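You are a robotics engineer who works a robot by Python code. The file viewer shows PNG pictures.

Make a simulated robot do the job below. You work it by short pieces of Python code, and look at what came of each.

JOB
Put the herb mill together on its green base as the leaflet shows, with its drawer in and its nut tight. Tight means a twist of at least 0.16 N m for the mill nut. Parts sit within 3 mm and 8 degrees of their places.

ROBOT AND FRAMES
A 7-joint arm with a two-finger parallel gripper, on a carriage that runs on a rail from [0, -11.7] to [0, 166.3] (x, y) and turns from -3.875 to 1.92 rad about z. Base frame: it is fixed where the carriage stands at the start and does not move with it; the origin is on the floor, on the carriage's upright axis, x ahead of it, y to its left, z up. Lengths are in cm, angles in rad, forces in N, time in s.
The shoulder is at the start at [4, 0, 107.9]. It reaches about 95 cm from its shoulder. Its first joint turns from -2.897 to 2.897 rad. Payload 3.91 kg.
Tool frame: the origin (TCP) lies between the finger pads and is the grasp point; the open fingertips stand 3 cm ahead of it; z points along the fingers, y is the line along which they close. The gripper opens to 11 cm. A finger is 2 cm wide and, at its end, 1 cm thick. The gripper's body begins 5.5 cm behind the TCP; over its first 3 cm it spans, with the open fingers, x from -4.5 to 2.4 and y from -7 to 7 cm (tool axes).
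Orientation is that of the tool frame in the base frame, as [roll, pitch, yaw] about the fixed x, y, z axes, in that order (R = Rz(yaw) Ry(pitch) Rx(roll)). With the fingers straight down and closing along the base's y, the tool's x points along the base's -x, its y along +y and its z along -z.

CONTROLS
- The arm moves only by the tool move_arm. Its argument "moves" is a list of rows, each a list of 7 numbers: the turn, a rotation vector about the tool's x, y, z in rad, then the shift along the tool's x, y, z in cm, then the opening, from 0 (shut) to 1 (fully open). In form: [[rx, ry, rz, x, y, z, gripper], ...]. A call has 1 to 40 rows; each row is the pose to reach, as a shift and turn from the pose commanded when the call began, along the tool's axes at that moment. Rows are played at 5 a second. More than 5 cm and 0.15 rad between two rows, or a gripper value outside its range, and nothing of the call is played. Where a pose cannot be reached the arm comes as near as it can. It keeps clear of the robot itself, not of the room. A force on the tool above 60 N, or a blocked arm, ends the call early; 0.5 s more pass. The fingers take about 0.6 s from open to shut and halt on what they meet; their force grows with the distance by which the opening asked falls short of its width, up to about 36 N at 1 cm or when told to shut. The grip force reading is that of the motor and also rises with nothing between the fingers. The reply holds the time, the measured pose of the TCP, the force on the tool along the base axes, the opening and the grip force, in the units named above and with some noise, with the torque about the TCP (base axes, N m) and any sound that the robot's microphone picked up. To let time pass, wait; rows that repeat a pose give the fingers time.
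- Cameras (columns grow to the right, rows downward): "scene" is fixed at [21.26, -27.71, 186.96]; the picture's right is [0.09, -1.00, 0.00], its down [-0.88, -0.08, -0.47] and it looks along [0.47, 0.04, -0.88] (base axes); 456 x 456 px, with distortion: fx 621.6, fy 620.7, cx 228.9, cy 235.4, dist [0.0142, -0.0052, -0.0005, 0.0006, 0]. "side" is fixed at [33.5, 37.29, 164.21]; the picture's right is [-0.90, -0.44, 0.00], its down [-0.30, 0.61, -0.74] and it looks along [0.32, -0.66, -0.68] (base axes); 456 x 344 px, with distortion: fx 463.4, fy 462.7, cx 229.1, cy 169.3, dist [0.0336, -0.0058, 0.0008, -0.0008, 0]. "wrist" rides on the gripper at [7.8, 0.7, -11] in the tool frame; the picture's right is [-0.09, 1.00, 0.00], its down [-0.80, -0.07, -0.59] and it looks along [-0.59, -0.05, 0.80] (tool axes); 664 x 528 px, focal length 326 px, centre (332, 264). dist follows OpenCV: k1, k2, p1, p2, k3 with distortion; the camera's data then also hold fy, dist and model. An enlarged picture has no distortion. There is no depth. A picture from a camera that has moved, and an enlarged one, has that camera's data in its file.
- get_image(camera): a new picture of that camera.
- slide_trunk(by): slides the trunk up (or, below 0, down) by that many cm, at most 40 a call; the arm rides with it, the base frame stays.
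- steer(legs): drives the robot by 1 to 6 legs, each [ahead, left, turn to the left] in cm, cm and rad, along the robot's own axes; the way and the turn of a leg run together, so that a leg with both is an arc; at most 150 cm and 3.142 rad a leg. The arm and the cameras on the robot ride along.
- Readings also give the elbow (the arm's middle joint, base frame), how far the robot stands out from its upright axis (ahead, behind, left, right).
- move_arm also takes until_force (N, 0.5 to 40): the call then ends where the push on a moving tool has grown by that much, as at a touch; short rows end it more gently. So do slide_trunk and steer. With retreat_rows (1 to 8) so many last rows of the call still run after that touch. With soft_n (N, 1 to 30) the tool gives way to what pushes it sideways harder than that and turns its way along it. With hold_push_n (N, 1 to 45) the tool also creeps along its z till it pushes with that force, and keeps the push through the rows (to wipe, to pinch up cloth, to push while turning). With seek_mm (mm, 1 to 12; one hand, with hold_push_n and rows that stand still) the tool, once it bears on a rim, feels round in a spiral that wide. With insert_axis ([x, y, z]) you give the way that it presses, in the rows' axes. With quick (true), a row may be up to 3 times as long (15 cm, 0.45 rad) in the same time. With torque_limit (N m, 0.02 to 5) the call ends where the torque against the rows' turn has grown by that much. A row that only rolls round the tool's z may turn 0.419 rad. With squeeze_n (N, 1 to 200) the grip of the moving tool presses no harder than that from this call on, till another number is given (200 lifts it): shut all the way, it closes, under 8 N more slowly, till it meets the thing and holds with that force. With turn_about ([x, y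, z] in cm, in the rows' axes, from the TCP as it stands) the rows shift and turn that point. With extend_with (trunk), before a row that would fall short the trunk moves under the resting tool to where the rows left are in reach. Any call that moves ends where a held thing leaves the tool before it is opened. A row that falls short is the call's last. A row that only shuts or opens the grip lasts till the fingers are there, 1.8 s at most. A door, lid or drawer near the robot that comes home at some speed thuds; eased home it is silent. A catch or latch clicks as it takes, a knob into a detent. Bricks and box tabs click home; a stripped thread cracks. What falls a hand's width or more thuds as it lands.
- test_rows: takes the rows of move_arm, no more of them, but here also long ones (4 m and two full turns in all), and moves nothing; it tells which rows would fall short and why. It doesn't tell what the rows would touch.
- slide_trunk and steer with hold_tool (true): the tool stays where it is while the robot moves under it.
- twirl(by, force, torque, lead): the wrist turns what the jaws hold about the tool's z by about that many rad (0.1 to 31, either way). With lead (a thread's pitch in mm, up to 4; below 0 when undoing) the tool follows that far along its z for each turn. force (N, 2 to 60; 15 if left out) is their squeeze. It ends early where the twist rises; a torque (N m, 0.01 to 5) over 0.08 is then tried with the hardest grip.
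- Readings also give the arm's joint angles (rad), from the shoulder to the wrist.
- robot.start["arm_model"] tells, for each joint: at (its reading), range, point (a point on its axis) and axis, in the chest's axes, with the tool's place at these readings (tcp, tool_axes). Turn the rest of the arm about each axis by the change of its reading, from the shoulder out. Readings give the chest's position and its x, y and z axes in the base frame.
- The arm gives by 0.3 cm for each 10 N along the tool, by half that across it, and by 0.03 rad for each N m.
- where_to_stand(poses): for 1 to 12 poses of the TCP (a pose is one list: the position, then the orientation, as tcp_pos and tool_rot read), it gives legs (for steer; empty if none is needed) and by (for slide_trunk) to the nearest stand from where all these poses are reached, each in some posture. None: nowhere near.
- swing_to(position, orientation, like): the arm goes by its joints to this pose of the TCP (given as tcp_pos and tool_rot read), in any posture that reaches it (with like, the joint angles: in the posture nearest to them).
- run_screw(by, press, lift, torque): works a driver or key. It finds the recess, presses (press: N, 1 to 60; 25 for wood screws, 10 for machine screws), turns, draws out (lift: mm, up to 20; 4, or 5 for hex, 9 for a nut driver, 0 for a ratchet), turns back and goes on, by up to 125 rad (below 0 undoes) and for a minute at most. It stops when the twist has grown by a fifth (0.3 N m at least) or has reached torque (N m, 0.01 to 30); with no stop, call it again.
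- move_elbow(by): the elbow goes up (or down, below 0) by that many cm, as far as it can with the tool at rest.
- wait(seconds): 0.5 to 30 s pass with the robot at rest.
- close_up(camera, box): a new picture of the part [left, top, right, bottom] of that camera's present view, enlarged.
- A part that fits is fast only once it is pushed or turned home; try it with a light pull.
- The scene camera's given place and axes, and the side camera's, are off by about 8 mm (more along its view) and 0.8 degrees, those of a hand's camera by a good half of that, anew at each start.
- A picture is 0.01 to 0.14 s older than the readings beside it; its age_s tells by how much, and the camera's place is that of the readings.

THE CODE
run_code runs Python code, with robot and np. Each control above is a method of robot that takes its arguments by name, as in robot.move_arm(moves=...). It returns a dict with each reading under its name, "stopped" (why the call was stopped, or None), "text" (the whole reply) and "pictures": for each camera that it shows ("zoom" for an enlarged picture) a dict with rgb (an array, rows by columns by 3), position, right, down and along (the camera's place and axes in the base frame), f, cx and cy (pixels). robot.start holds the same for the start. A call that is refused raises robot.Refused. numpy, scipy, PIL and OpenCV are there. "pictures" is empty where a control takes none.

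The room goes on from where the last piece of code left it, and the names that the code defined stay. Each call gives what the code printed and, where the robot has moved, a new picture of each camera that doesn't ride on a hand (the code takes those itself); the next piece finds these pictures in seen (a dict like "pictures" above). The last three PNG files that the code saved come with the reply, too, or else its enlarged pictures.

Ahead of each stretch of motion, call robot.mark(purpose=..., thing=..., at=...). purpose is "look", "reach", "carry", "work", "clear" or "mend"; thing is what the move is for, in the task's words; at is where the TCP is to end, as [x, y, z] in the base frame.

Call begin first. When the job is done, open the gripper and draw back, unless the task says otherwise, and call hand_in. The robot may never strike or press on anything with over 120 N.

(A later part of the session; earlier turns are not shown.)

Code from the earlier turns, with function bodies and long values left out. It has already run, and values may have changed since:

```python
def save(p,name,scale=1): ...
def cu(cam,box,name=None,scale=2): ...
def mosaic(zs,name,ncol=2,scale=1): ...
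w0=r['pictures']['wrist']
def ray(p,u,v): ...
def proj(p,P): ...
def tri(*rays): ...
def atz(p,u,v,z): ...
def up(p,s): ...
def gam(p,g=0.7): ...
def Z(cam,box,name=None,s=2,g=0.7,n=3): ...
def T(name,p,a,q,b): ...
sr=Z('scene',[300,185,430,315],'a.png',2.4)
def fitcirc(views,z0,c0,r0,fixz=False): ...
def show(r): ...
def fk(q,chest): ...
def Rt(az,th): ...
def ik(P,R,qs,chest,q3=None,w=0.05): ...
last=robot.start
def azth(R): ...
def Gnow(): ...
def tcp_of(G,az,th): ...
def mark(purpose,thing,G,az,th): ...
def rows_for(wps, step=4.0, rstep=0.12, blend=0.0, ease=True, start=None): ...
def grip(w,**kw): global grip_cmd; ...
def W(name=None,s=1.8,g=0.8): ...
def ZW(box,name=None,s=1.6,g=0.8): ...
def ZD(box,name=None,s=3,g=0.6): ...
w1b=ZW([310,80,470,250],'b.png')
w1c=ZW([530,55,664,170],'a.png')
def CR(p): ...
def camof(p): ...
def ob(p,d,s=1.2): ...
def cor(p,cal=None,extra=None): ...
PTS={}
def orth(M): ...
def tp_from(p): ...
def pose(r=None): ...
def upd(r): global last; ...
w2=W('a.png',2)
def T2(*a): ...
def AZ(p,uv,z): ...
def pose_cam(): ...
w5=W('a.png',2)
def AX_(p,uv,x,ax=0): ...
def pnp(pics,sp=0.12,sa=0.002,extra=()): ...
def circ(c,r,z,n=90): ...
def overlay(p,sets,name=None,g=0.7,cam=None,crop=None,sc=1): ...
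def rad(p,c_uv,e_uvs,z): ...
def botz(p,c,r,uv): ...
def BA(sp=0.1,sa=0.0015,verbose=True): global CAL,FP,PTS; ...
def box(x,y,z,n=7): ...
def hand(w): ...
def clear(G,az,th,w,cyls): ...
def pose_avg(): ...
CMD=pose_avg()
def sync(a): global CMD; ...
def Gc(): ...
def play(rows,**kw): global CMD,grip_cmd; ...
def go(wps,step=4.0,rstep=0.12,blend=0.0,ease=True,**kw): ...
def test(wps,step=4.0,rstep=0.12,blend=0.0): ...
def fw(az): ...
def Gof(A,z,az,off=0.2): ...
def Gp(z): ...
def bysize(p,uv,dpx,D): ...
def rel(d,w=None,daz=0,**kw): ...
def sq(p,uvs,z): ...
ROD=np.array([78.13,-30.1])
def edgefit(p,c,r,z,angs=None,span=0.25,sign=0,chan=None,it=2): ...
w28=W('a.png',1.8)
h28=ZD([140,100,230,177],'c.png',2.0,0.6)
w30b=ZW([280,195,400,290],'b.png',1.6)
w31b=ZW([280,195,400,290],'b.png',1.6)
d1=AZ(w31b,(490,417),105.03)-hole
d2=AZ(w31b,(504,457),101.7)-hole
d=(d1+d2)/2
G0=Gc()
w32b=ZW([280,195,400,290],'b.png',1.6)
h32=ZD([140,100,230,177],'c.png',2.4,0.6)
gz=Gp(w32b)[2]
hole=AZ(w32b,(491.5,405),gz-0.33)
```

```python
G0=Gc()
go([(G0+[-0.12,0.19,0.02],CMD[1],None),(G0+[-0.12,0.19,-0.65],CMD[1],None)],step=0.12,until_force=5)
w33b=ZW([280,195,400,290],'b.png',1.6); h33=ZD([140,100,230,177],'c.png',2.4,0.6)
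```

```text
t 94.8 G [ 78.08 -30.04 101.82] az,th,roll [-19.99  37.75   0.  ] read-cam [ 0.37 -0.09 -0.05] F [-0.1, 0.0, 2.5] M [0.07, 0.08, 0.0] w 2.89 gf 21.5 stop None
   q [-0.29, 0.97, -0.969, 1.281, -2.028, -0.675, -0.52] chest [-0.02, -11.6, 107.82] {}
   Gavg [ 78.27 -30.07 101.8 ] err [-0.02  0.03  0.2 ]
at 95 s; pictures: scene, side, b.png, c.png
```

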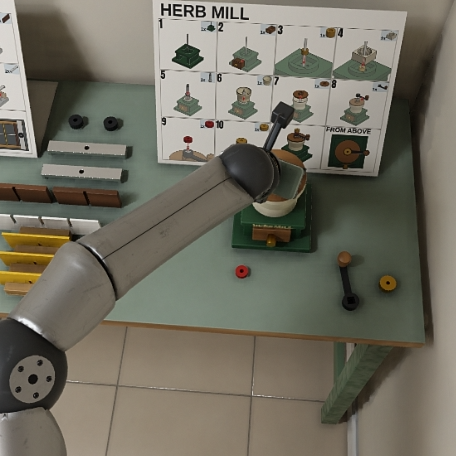

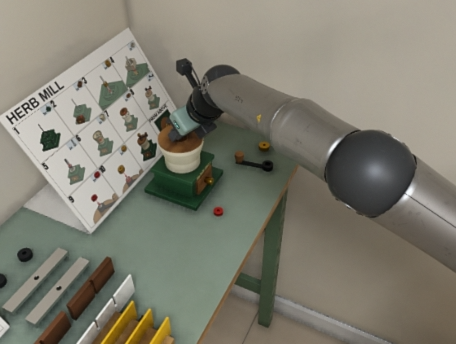

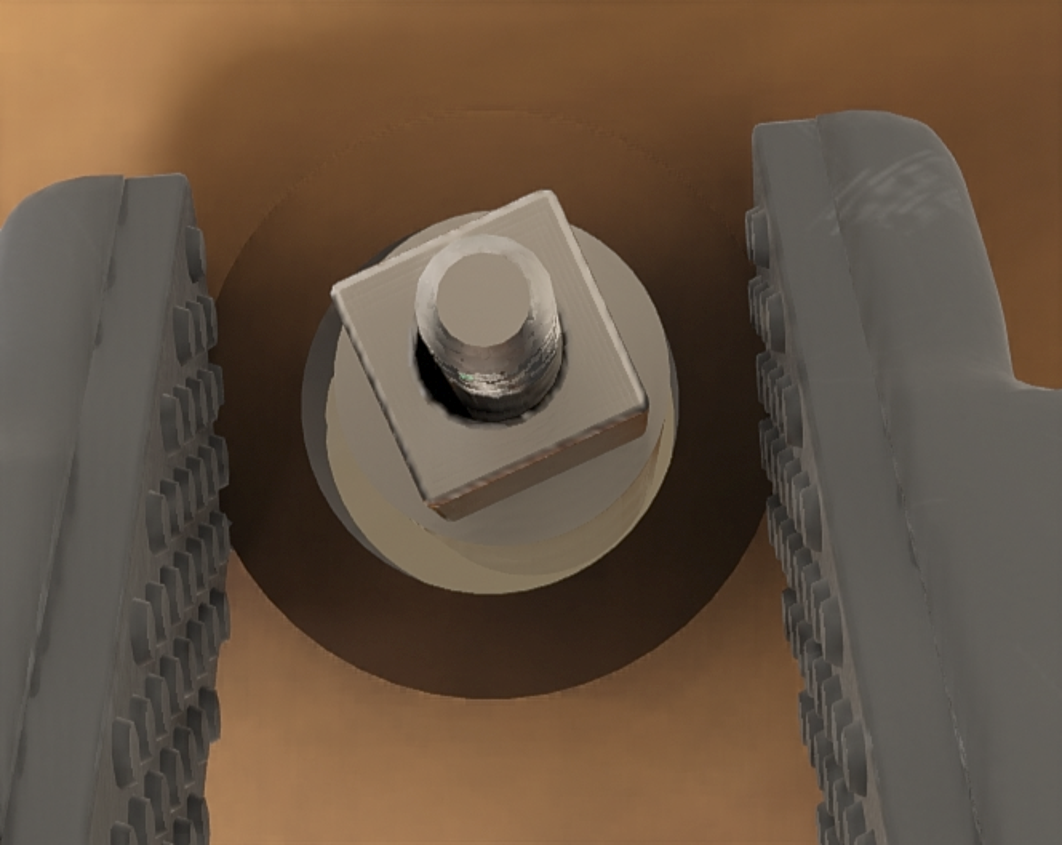

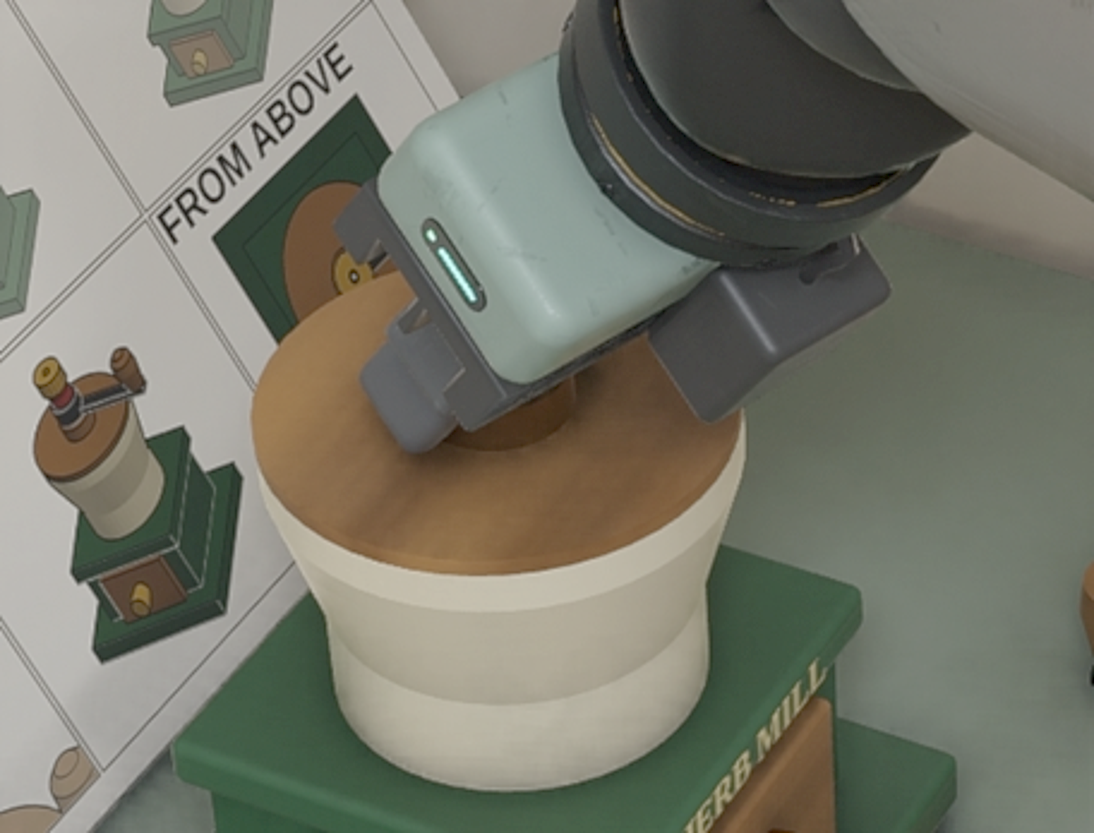

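```python
for uv in [(428/1.6,0),(447/1.6,120/1.6),(473/1.6,290/1.6)]: print('baseboard foot',AZ(w0,uv,0))
print(AZ(w1b,(850,740),0),AZ(w1b,(862,840),0),AZ(w2,(1002,502),0))
print('table edge',AZ(w28,(728,5),86),AZ(w28,(988,558),86))
KC=np.mean([PTS['crank_'+k] for k in('FL','FR','NR','NL')],0); print(KC)
c,rs=rad(w1c,(521,664),[(425,664),(616,660),(521,572),(521,758)],KC[2]); print(c,rs,botz(w1c,c,rs.mean(),(385,760)))
e=AZ(w5,(1123,200),86.5)-AZ(w5,(1162,362),86.5); print('arm az',np.degrees(np.arctan2(e[1],e[0])))
e=AZ(sr,(393,690),86.5)-AZ(sr,(433,900),86.5); print('arm az',np.degrees(np.arctan2(e[1],e[0])))
Gk=Gof(KC,KC[2]+0.25,29,0.2); print(clear(Gk,29,35,4,dict(nut=(66,-50.5,1.4,87.3))))
G0=Gc()
wps=[(G0+[-0.5,0,5.5],CMD[1],4.2),([70,-37,104],Rt(5,35),4.2),(Gk+[0.3,0.3,7],Rt(29,35),4.2),(Gk+[0,0,2.3],Rt(29,35),4.2)]
test(wps+[(Gk+[0,2,8],Rt(29,35),None),([70,-35,108],Rt(-25,35),None),(Gof(ROD,107.5,-71),Rt(-71,35),None)],step=8,rstep=0.25,blend=0.2)
```

```text
baseboard foot [  4.628 -57.636   0.   ]
baseboard foot [ 24.963 -57.768   0.   ]
baseboard foot [ 63.664 -58.257   0.   ]
[ 59.141 -56.962   0.   ] [ 51.537 -56.933   0.   ] [ 51.651 -57.054   0.   ]
table edge [ 92.04  -56.572  86.   ] [ 71.375 -56.407  86.   ]
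[ 62.381 -44.164  87.22 ]
[ 62.54 -44.12  87.22] [1.381 1.36  1.36  1.391] [85.76]
arm az 9.51598480064833
arm az 9.26363184661629
({'nut': 2.7}, 'ymin', np.float64(-56.2))
every row is in reach
at 95 s; pictures: scene, side
```

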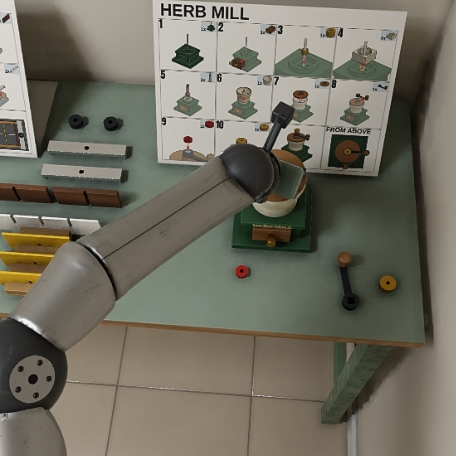

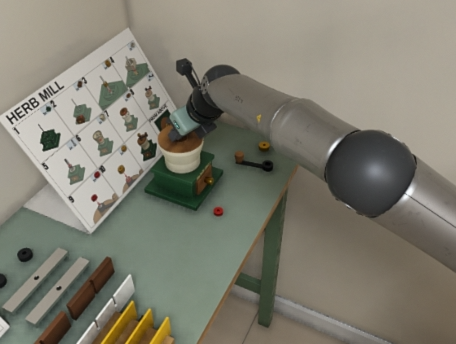

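```python
def yz(p,uv):
    o,d=ray(cor(p),*uv); return o[1:],d[1:]
def isect(a,b):
    t=np.linalg.solve(np.stack([a[1],-b[1]],1),b[0]-a[0]); return a[0]+a[1]*t[0]
print('baseboard top at wall',isect(yz(w2,(1040,497)),yz(w0,(413/1.6,0))),isect(yz(w1b,(912,712)),yz(w0,(460/1.6,290/1.6))))
mark('clear','lid',G0+[-0.5,0,5.5],-20,38)
grip(4.2)
mark('reach','crank',Gk,28,35)
go([(G0+[-0.5,0,5.7],CMD[1],4.2),([70,-37,105.5],Rt(2,35),4.2),(Gk+[0.3,0.3,8],Rt(22,35),4.2),(Gk+[0,0,2.8],Rt(22,35),4.2)],step=3.5,blend=0.5)
print(last['stands out'],last['robot x, y, heading'],clear(Gc(),22,35,4.2,{}))
w34=W('a.png',1.5,0.6); w34b=ZW([265,180,410,295],'b.png',1.6,0.5); h34=ZD([140,100,230,177],'c.png',2.4,0.6)
```

```text
baseboard top at wall [-59.267   7.473] [-61.508   0.704]
t 95.4 G [ 78.05 -30.07 101.79] az,th,roll [-20.01  37.77   0.04] read-cam [ 0.37 -0.09 -0.05] F [0.5, -0.4, 2.2] M [-0.05, 0.0, -0.03] w 4.18 gf 0.0 stop None
   q [-0.29, 0.97, -0.969, 1.283, -2.028, -0.675, -0.522] chest [-0.02, -11.6, 107.82] {'mean force': [0.25, -0.07, 2.5]}
t 98.3 G [ 62.7  -43.95  90.3 ] az,th,roll [22.27 35.34  0.19] read-cam [ 0.09 -0.18 -0.03] F [-0.5, 0.1, 0.2] M [0.0, 0.0, 0.0] w 4.18 gf 0.0 stop None
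   q [0.312, 0.922, -0.574, 1.478, -1.806, -0.984, -1.909] chest [-0.01, -11.6, 107.82] {}
   Gavg [ 62.75 -44.03  90.29] err [0.19 0.03 0.02]
[65.0, 20.9, 198.9, 42.2] [-0.12, -11.55, 0.001] ({}, 'ymin', np.float64(-54.7))
at 98 s; pictures: scene, side, a.png, b.png, c.png
```

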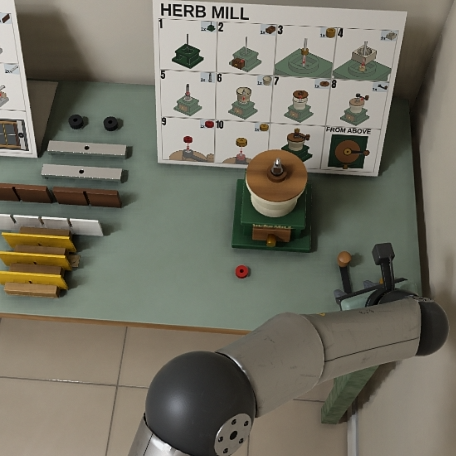

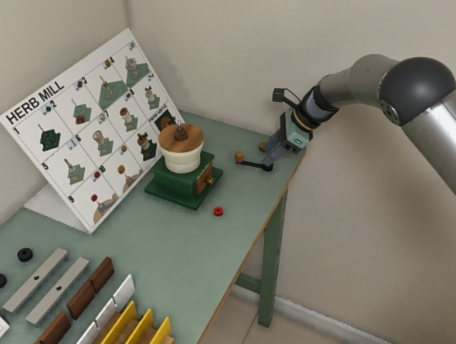

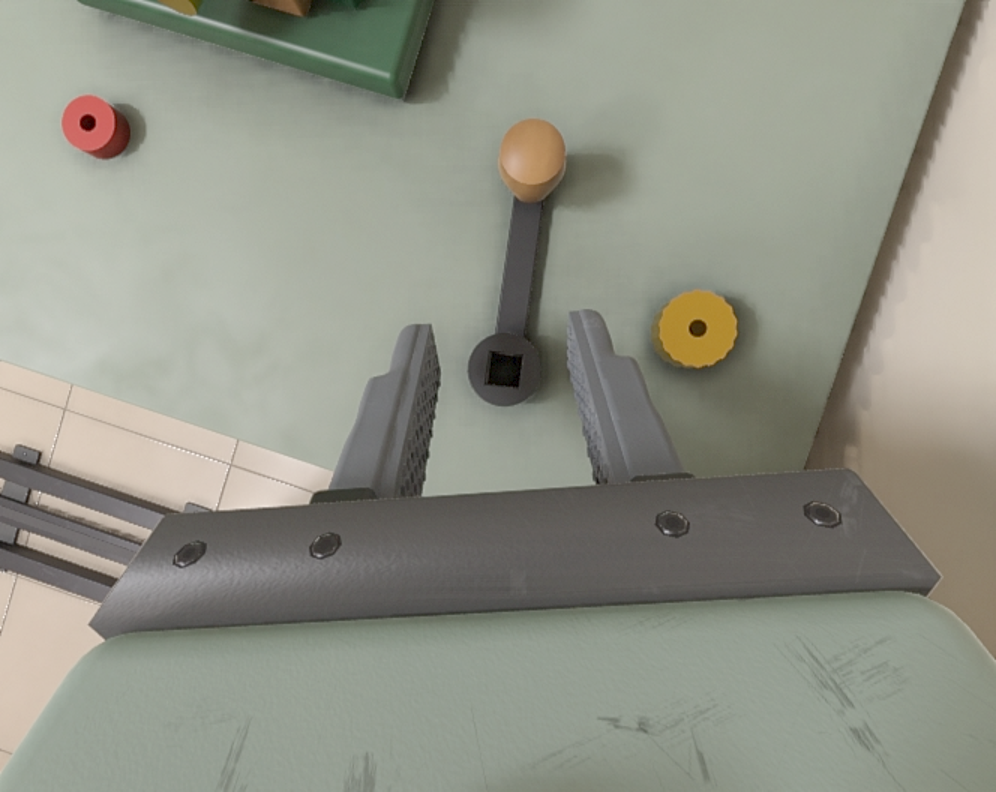

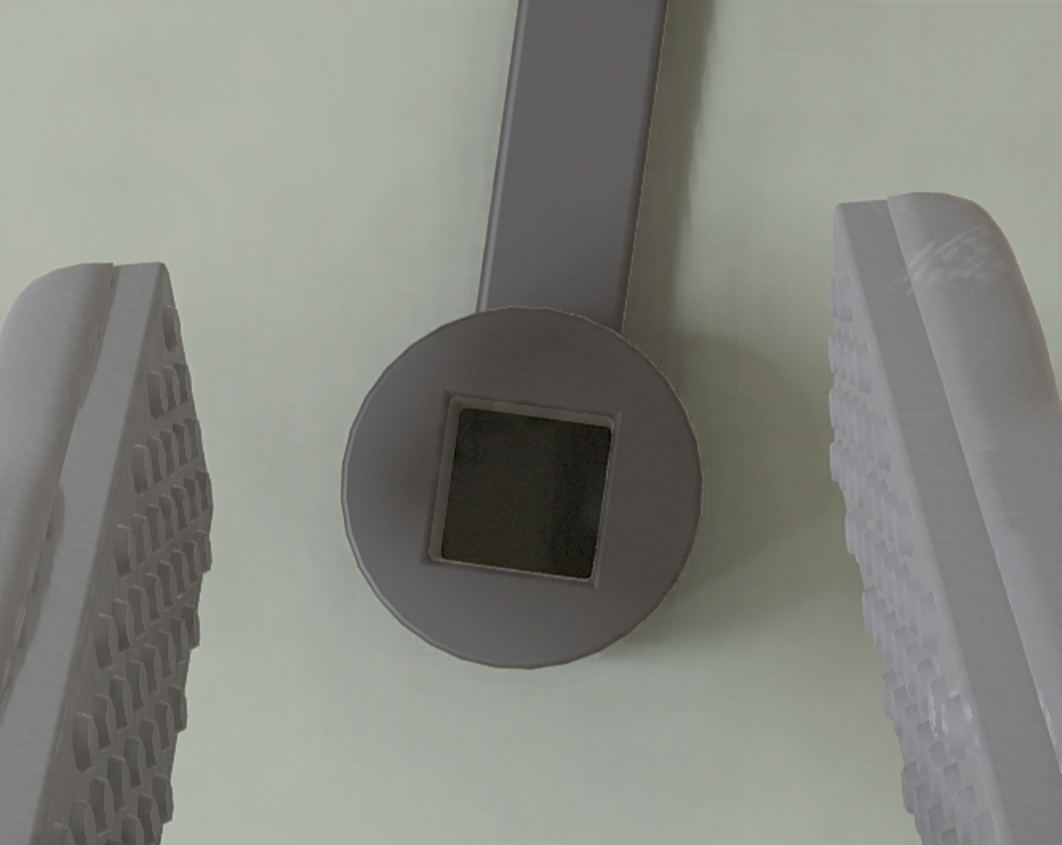

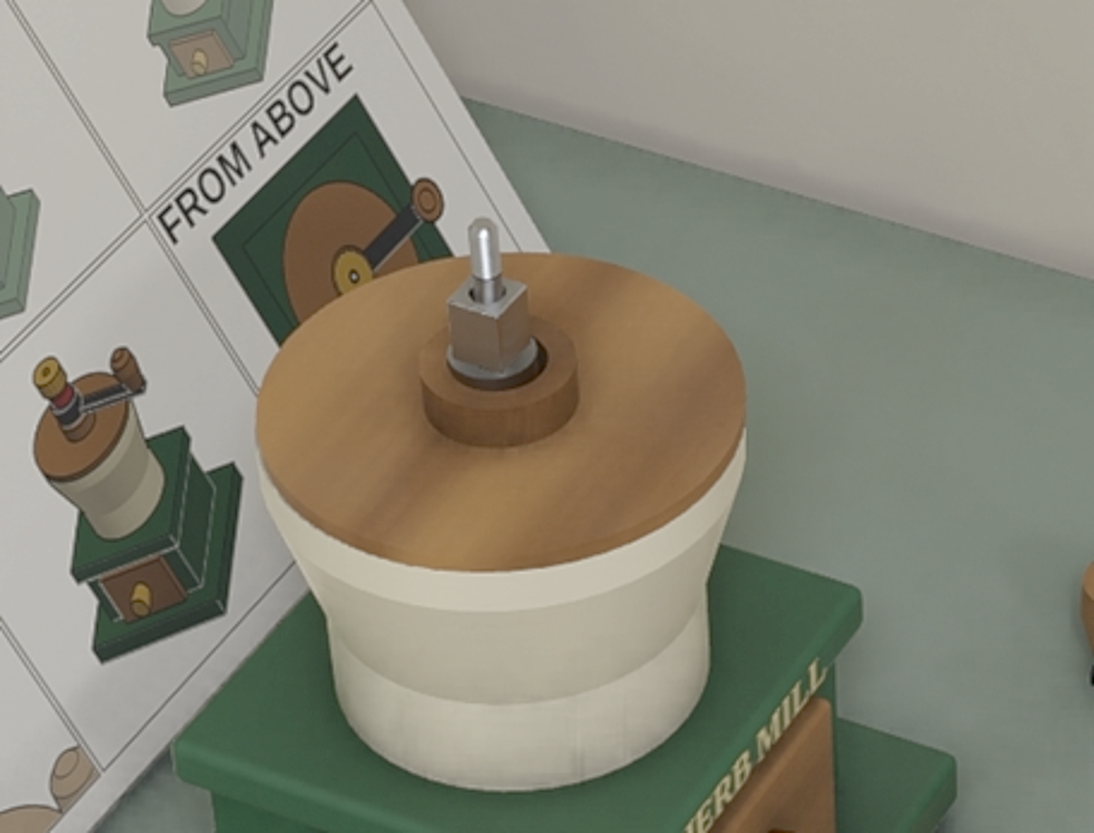

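```python
sync(0.5)
print(bysize(w34b,(522,487.5),361,2.8))
c,a,s=sq(w34b,[(450,394),(616,416),(594,582),(428,559)],87.3); print(c,a,s)
ob(w34,dict(nut_top=(698,328.5),washer_top=(88,122.5)),1.0)
d=Gof(c,87.5,32,0.2)-Gp(w34b); print(d); assert np.abs(d[:2]).max()<0.35
go([(Gc()+d,Rt(32,35),3.8)],step=1.2,rstep=0.08)
print(last['stands out'])
grip(0,squeeze_n=200)
w35b=ZW([265,180,410,295],'a.png',1.6,0.5)
```

```text
[ 62.373 -44.013  87.204]
[ 62.368 -44.017  87.3  ] 10.191810148524235 1.290206617540667
[-0.165  0.034 -2.802]
t 99.5 G [ 62.31 -43.97  87.53] az,th,roll [31.81 35.06 -0.08] read-cam [ 0.1  -0.1  -0.06] F [0.2, -0.5, 0.0] M [0.01, 0.04, -0.01] w 3.89 gf 0.1 stop None
   q [0.365, 0.997, -0.541, 1.395, -1.85, -1.072, -2.021] chest [-0.01, -11.6, 107.82] {}
   Gavg [ 62.36 -44.02  87.5 ] err [-0.13 -0.    0.02]
[65.0, 20.9, 198.9, 44.3]
t 100.0 G [ 62.3  -43.95  87.53] az,th,roll [31.82 35.09 -0.07] read-cam [ 0.1  -0.1  -0.06] F [-0.2, 0.6, 0.2] M [0.05, -0.01, 0.0] w 2.64 gf 36.1 stop None
   q [0.365, 0.997, -0.541, 1.396, -1.848, -1.072, -2.023] chest [-0.01, -11.6, 107.82] {'mean force': [-0.13, -0.11, 0.36]}
at 100 s; pictures: scene, side, a.png
```

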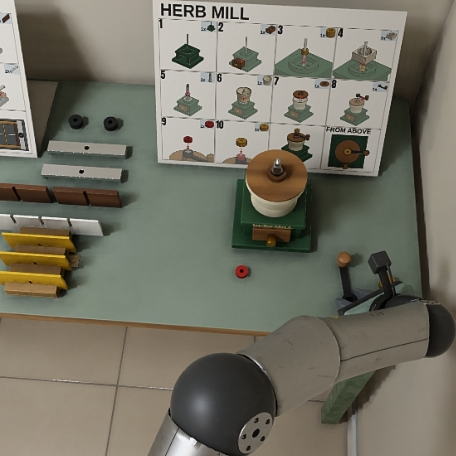

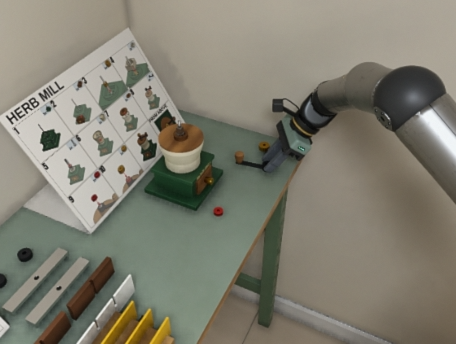

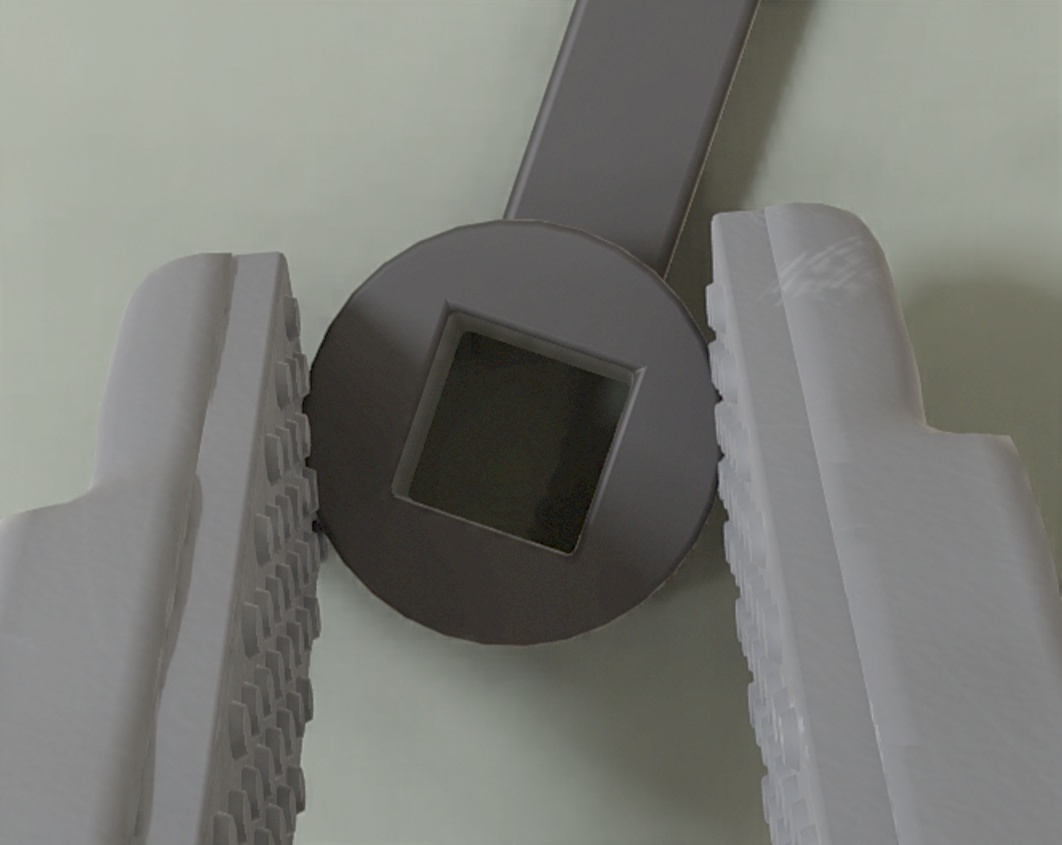

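```python
KUV=[(451,309),(638,373),(574,558),(390,494)]
c,a,s=sq(w35b,KUV,87.2); az0=azth(w35b['tp'][1])[0]; o=c-Gp(w35b); print(c,a,s,o@fw(az0),o@fw(az0+90),bysize(w35b,(513,432.5),427,2.8))
beta=az0+(-90-a); print(beta)
G0=Gc(); Gt=Gof(ROD,107.4,beta,-(o@fw(az0)))
wps=[(G0+[0,0.5,6],Rt(30,35),None),([68,-38,105],Rt(-20,35),None),([76,-31.5,108.6],Rt(beta+6,35),None),(Gt,Rt(beta,35),None)]
test(wps,step=3.4,blend=0.6)
mark('carry','crank',Gof(ROD,103.2,beta,0),beta,35)
go(wps,step=3.4,rstep=0.11,blend=0.6)
w36b=ZW([265,180,410,295],'a.png',1.6,0.6); w36=W('b.png',1.4)
```

```text
[ 62.228 -43.99   87.2  ] 8.492407731692218 1.2905414275523834 -0.08251731715514073 0.0040013696225201295 [ 62.232 -43.992  87.287]
-66.66905574906204
every row is in reach
t 104.2 G [ 78.03 -30.15 107.5 ] az,th,roll [-66.76  34.96   0.18] read-cam [ 0.15 -0.11 -0.15] F [0.3, -0.8, -1.2] M [0.03, 0.01, -0.02] w 2.62 gf 35.6 stop None
   q [-0.271, 1.237, -1.414, 0.738, -2.311, -1.25, 0.737] chest [-0.0, -11.6, 107.84] {}
   Gavg [ 78.11 -30.2  107.43] err [-0.05 -0.02  0.03]
at 104 s; pictures: scene, side, a.png, b.png
```

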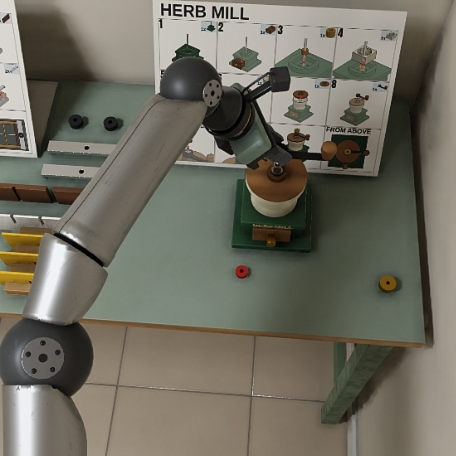

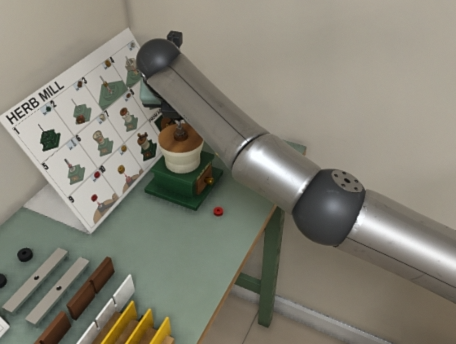

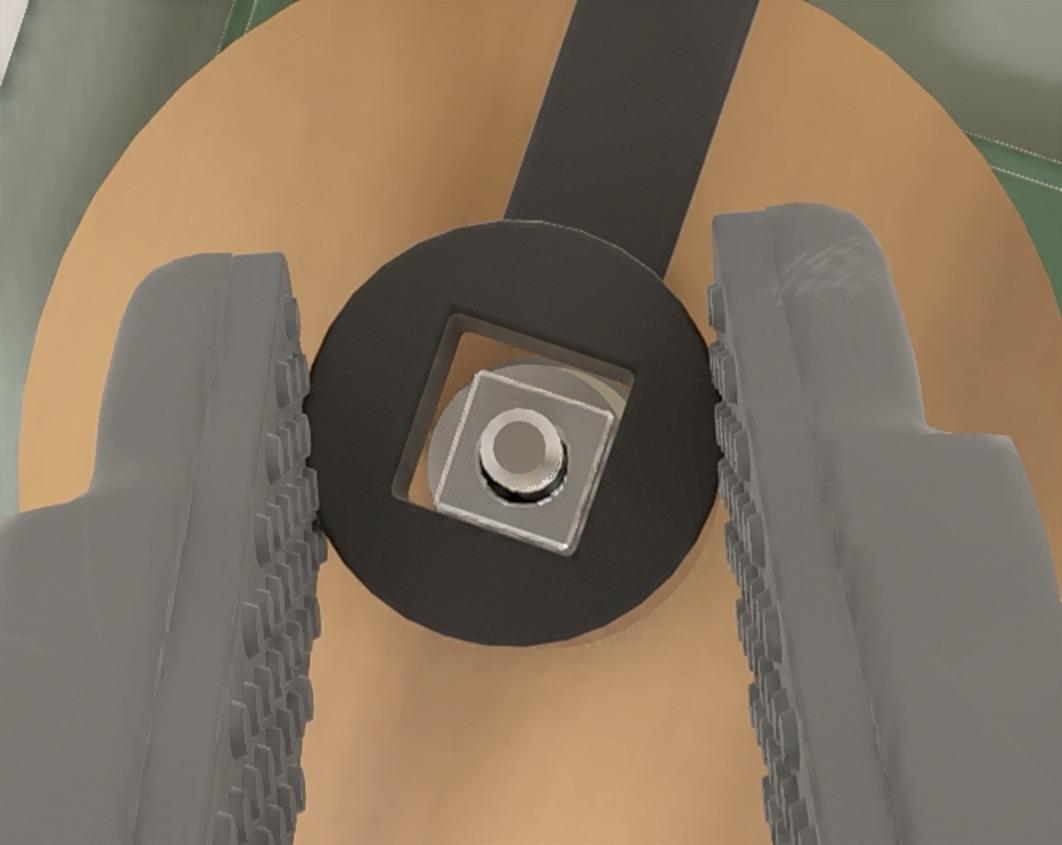

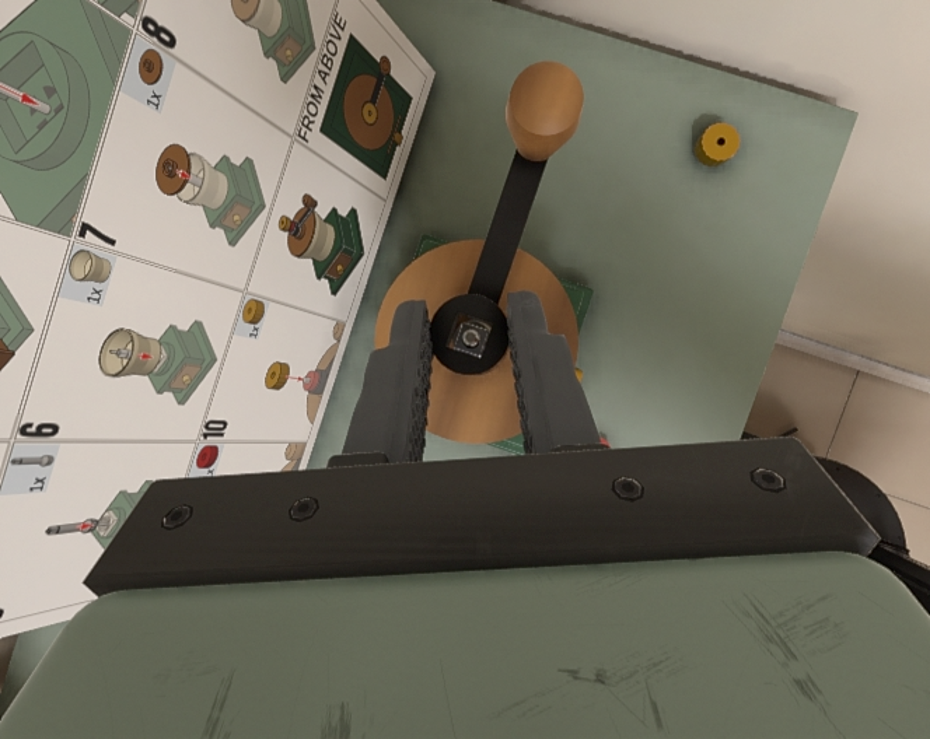

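```python
c,a,s=sq(w36b,KUV,Gp(w36b)[2]-0.27); c2,a2,s2=sq(w36b,[(477,369),(615,413),(571,552),(434,507)],103.33); print(c2-c,a,a2,s,s2)
d=c2-c
rel([d[0],d[1],-2.2],daz=a2-a,step=0.6)
w37b=ZW([265,180,410,295],'a.png',1.6,0.6)
```

```text
[ 0.055  0.034 -3.904] -90.08375354138226 -88.89798033698858 1.2854041772116727 1.1880618546720787
t 105.5 G [ 78.18 -30.03 105.21] az,th,roll [-65.65  34.89   0.05] read-cam [-0.   -0.16 -0.03] F [-0.1, -0.1, -0.8] M [0.0, -0.03, 0.01] w 2.65 gf 35.6 stop None
   q [-0.298, 1.255, -1.4, 0.806, -2.297, -1.19, 0.703] chest [-0.0, -11.61, 107.84] {}
   Gavg [ 78.18 -30.11 105.2 ] err [-0.04  0.04 -0.  ]
at 106 s; pictures: scene, side, a.png
```

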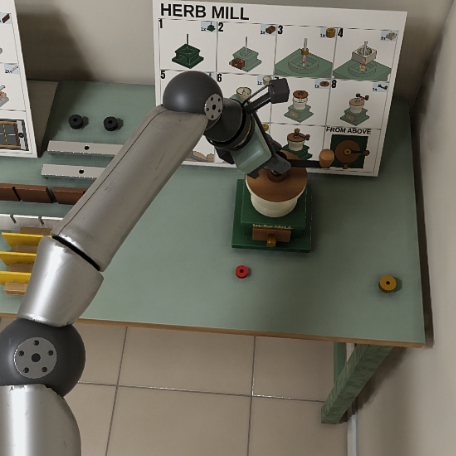

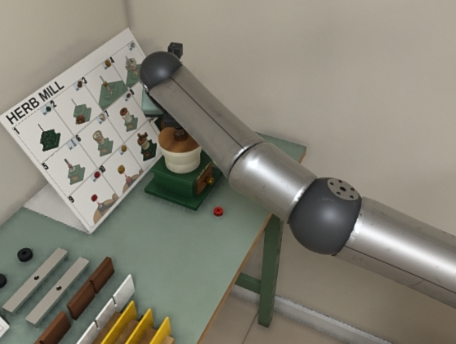

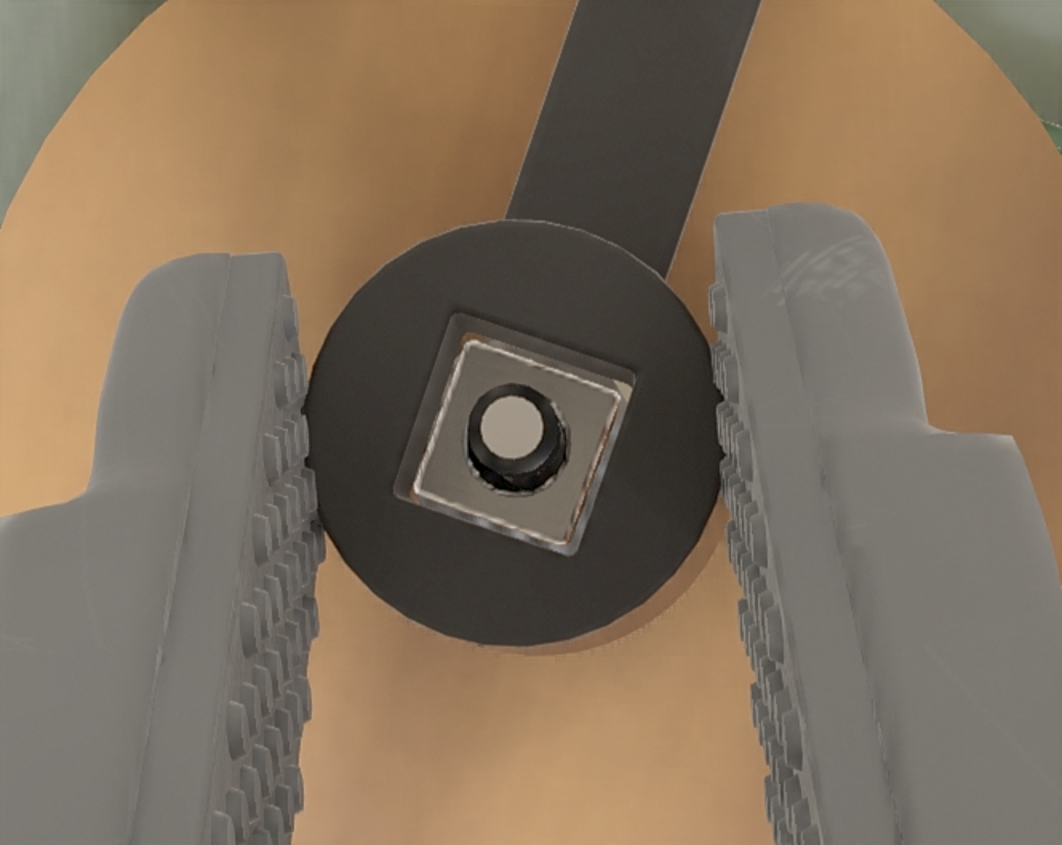

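```python
c,a,s=sq(w37b,KUV,Gp(w37b)[2]-0.27); c2,a2,s2=sq(w37b,[(466,336),(624,391),(569,547),(412,493)],103.33); print(c2-c,a,a2,s,s2)
d=c2-c; G0=Gc()
go([(G0+[d[0],d[1],-0.15],CMD[1],None),(G0+[d[0],d[1],-2.25],CMD[1],None)],step=0.22,until_force=4)
w38b=ZW([265,180,410,295],'a.png',1.6,0.6); s38=Z('scene',[245,125,345,215],'b.png',2,0.6)
```

```text
[ 0.04  -0.01  -1.614] -88.98097055499002 -89.26712706277941 1.2853563687464749 1.2036057467108807
t 108.5 G [ 78.08 -30.04 103.48] az,th,roll [-65.64  34.91   0.07] read-cam [ 0.19 -0.18 -0.11] F [1.0, 0.8, 0.7] M [-0.02, -0.01, 0.02] w 2.65 gf 35.9 stop stopped in row 12: the force on the tool changed by as much as was asked; the commanded pose now lies on the row's line, as far along as the tool got
   q [-0.314, 1.274, -1.393, 0.843, -2.286, -1.155, 0.7] chest [-0.01, -11.6, 107.83] {'stopped in row 12': "the force on the tool changed by as much as was asked; the commanded pose now lies on the row's line, as far along as the tool got"}
at 109 s; pictures: scene, side, a.png, b.png
```

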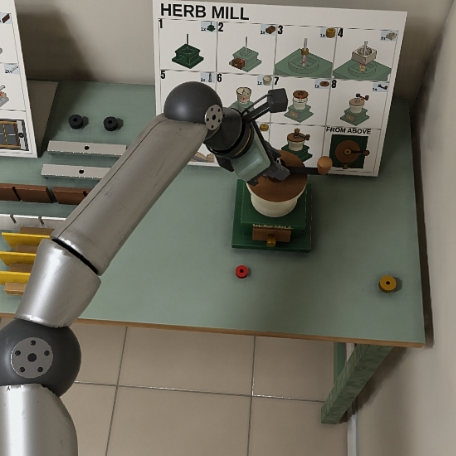

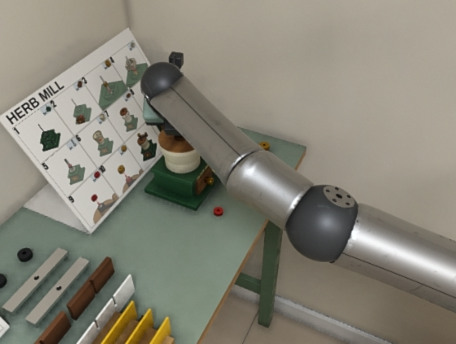

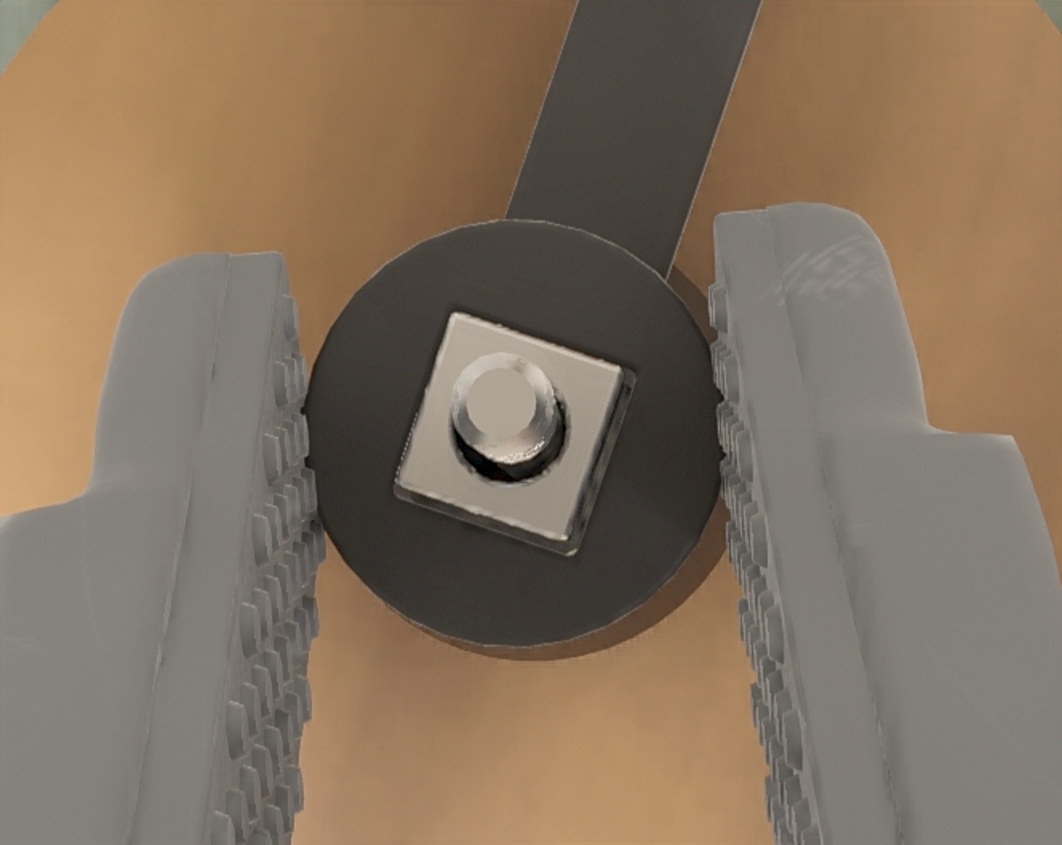

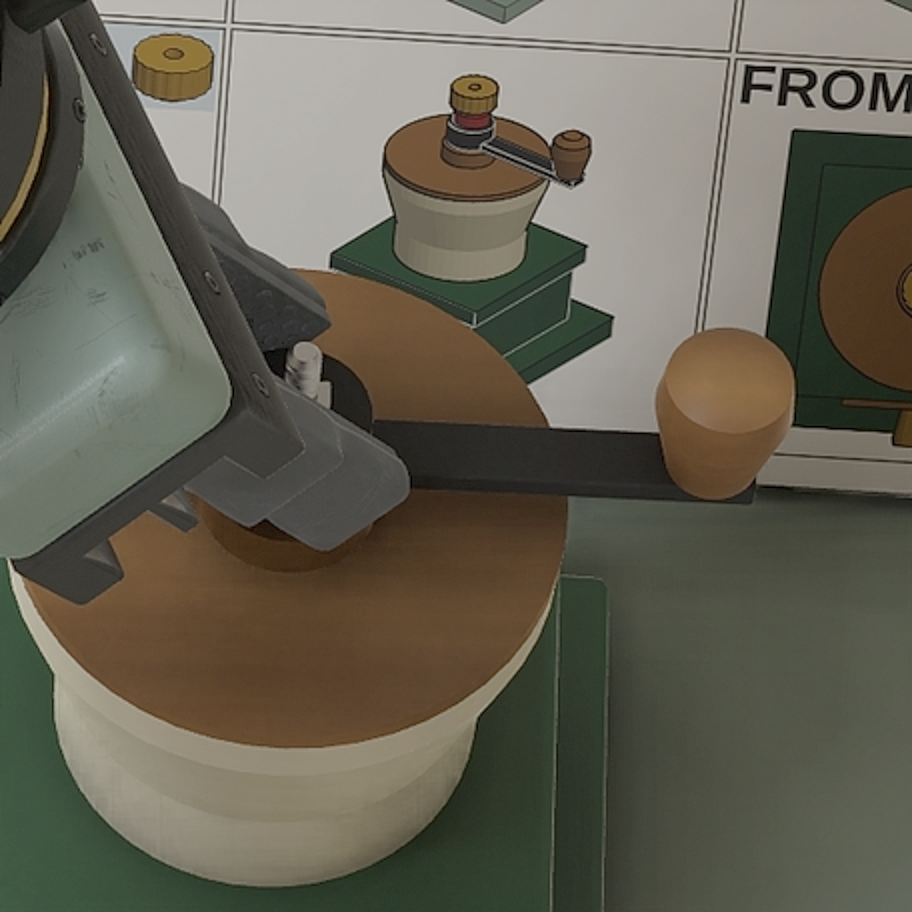

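```python
WT=PTS['washer_top']; Gw=Gof(WT,87.3,-10,0.3); G0=Gc()
mark('clear','crank',G0+[0,0.5,4.5],-65,35)
grip(3.8)
mark('reach','red washer',Gw,-10,35)
go([(G0+[-0.3,0.5,4.5],CMD[1],3.8),([68.5,-25.5,106],Rt(-22,35),3.6),(Gw+[0,0,10],Rt(-10,35),3.6),(Gw+[0,0,2.2],Rt(-10,35),3.6)],step=3.5,blend=0.45)
w39b=ZW([275,185,395,280],'a.png',1.4); h39=ZD([150,100,226,157],'c.png',2.6,0.6); s39=Z('scene',[245,125,345,215],'b.png',2,0.6)
```

```text
t 109.1 G [ 78.08 -30.05 103.48] az,th,roll [-65.64  34.89   0.06] read-cam [ 0.19 -0.18 -0.11] F [0.1, 0.1, -0.4] M [-0.01, -0.02, 0.01] w 3.75 gf 0.2 stop None
   q [-0.314, 1.274, -1.393, 0.843, -2.286, -1.154, 0.7] chest [-0.01, -11.6, 107.84] {'mean force': [-0.23, -0.24, -0.02]}
t 112.4 G [ 66.77 -25.3   89.52] az,th,roll [-10.01  35.1    0.19] read-cam [ 0.13  0.01 -0.08] F [-0.9, -0.3, 0.6] M [0.03, -0.02, 0.02] w 3.75 gf 0.0 stop None
   q [-0.223, 0.78, -0.597, 1.824, -1.499, -0.36, -1.447] chest [-0.02, -11.6, 107.84] {}
   Gavg [ 66.83 -25.29  89.48] err [-0.13 -0.03 -0.02]
at 112 s; pictures: scene, side, a.png, c.png, b.png
```

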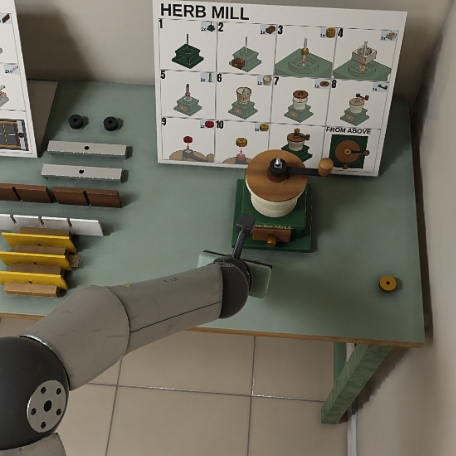

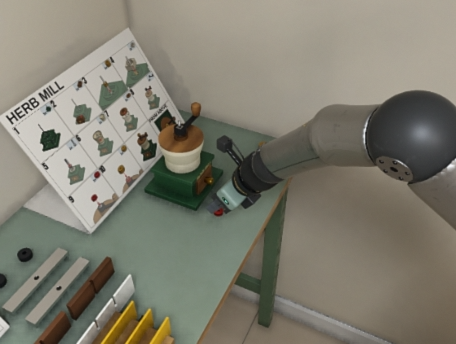

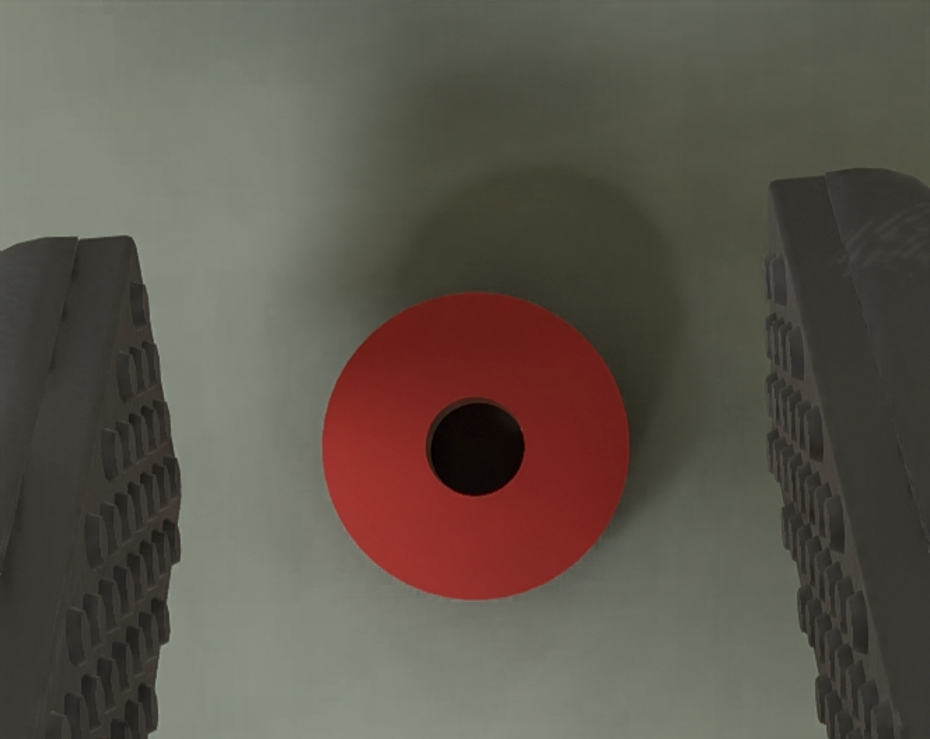

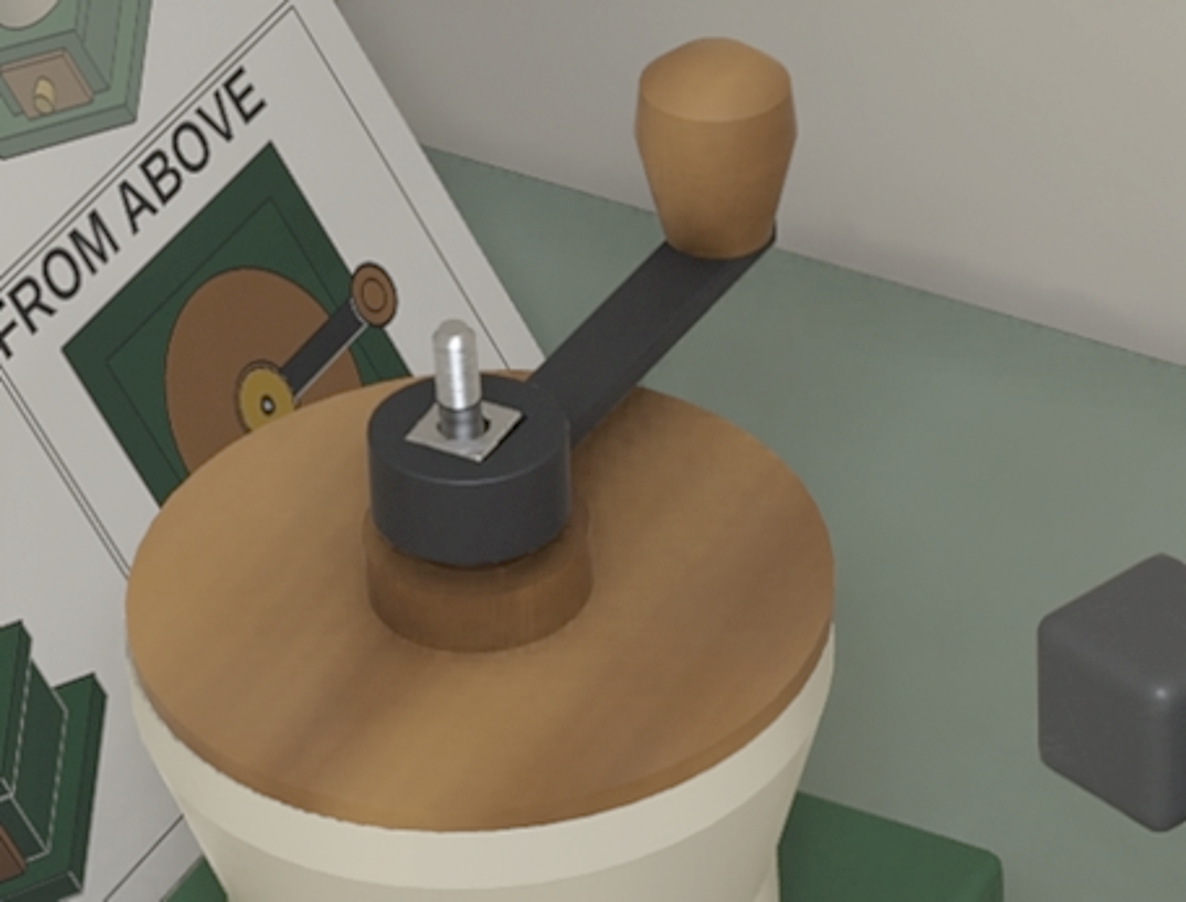

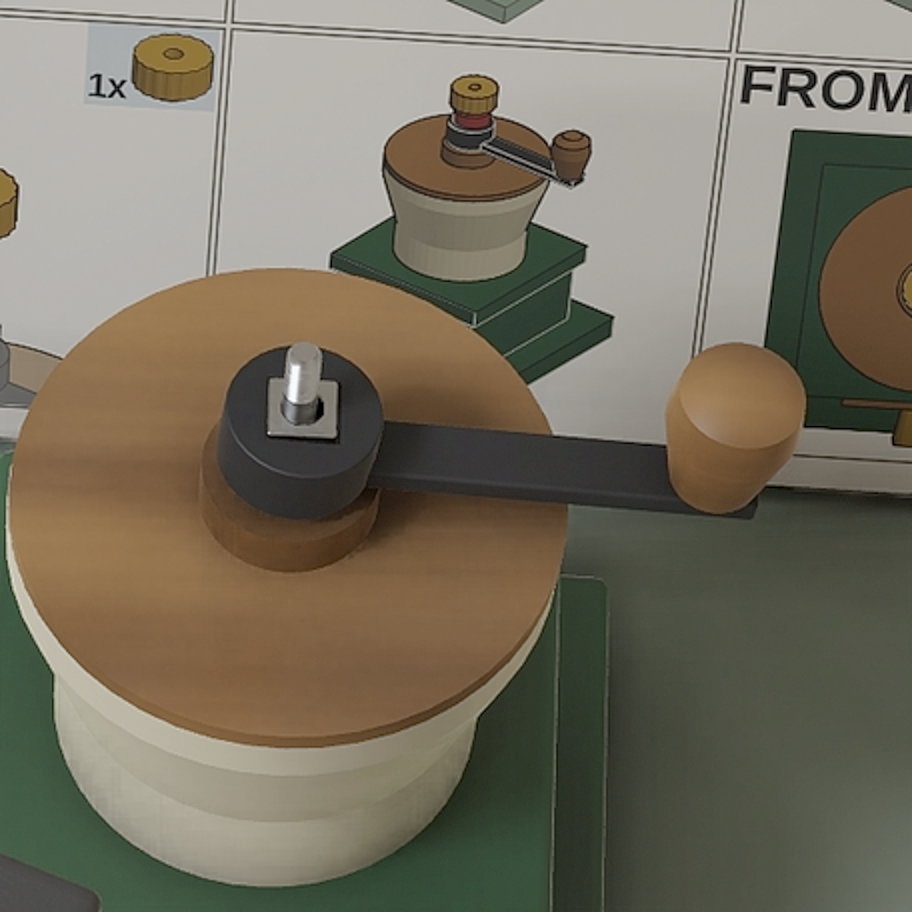

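```python
c=bysize(w39b,(475.5,446),307.5,2.2); print(c)
c=AZ(w39b,(475.5,446),86.78); d=Gof(c,87.34,-10,0.28)-Gp(w39b); print(d); assert np.abs(d[:2]).max()<0.35
rel(d,3.2,step=1.0)
grip(0,squeeze_n=20)
w40b=ZW([275,185,395,280],'a.png',1.4)
```

```text
[ 66.64  -25.254  86.871]
[ 0.146 -0.    -2.177]
t 113.6 G [ 67.01 -25.24  87.13] az,th,roll [-10.04  35.14   0.11] read-cam [ 0.12 -0.11  0.14] F [0.1, 0.3, -0.3] M [0.02, 0.0, -0.01] w 3.15 gf 0.0 stop None
   q [-0.209, 0.826, -0.579, 1.815, -1.391, -0.36, -1.543] chest [-0.01, -11.6, 107.84] {}
   Gavg [ 67.07 -25.3   87.2 ] err [-0.04 -0.03 -0.13]
t 114.5 G [ 67.01 -25.25  87.14] az,th,roll [-10.05  35.14   0.11] read-cam [ 0.12 -0.11  0.13] F [0.0, 0.7, -0.4] M [0.0, -0.03, -0.01] w 2.1 gf 17.3 stop None
   q [-0.209, 0.826, -0.579, 1.815, -1.391, -0.36, -1.543] chest [-0.01, -11.6, 107.84] {'mean force': [0.25, 0.13, -0.23]}
at 115 s; pictures: scene, side, a.png
```

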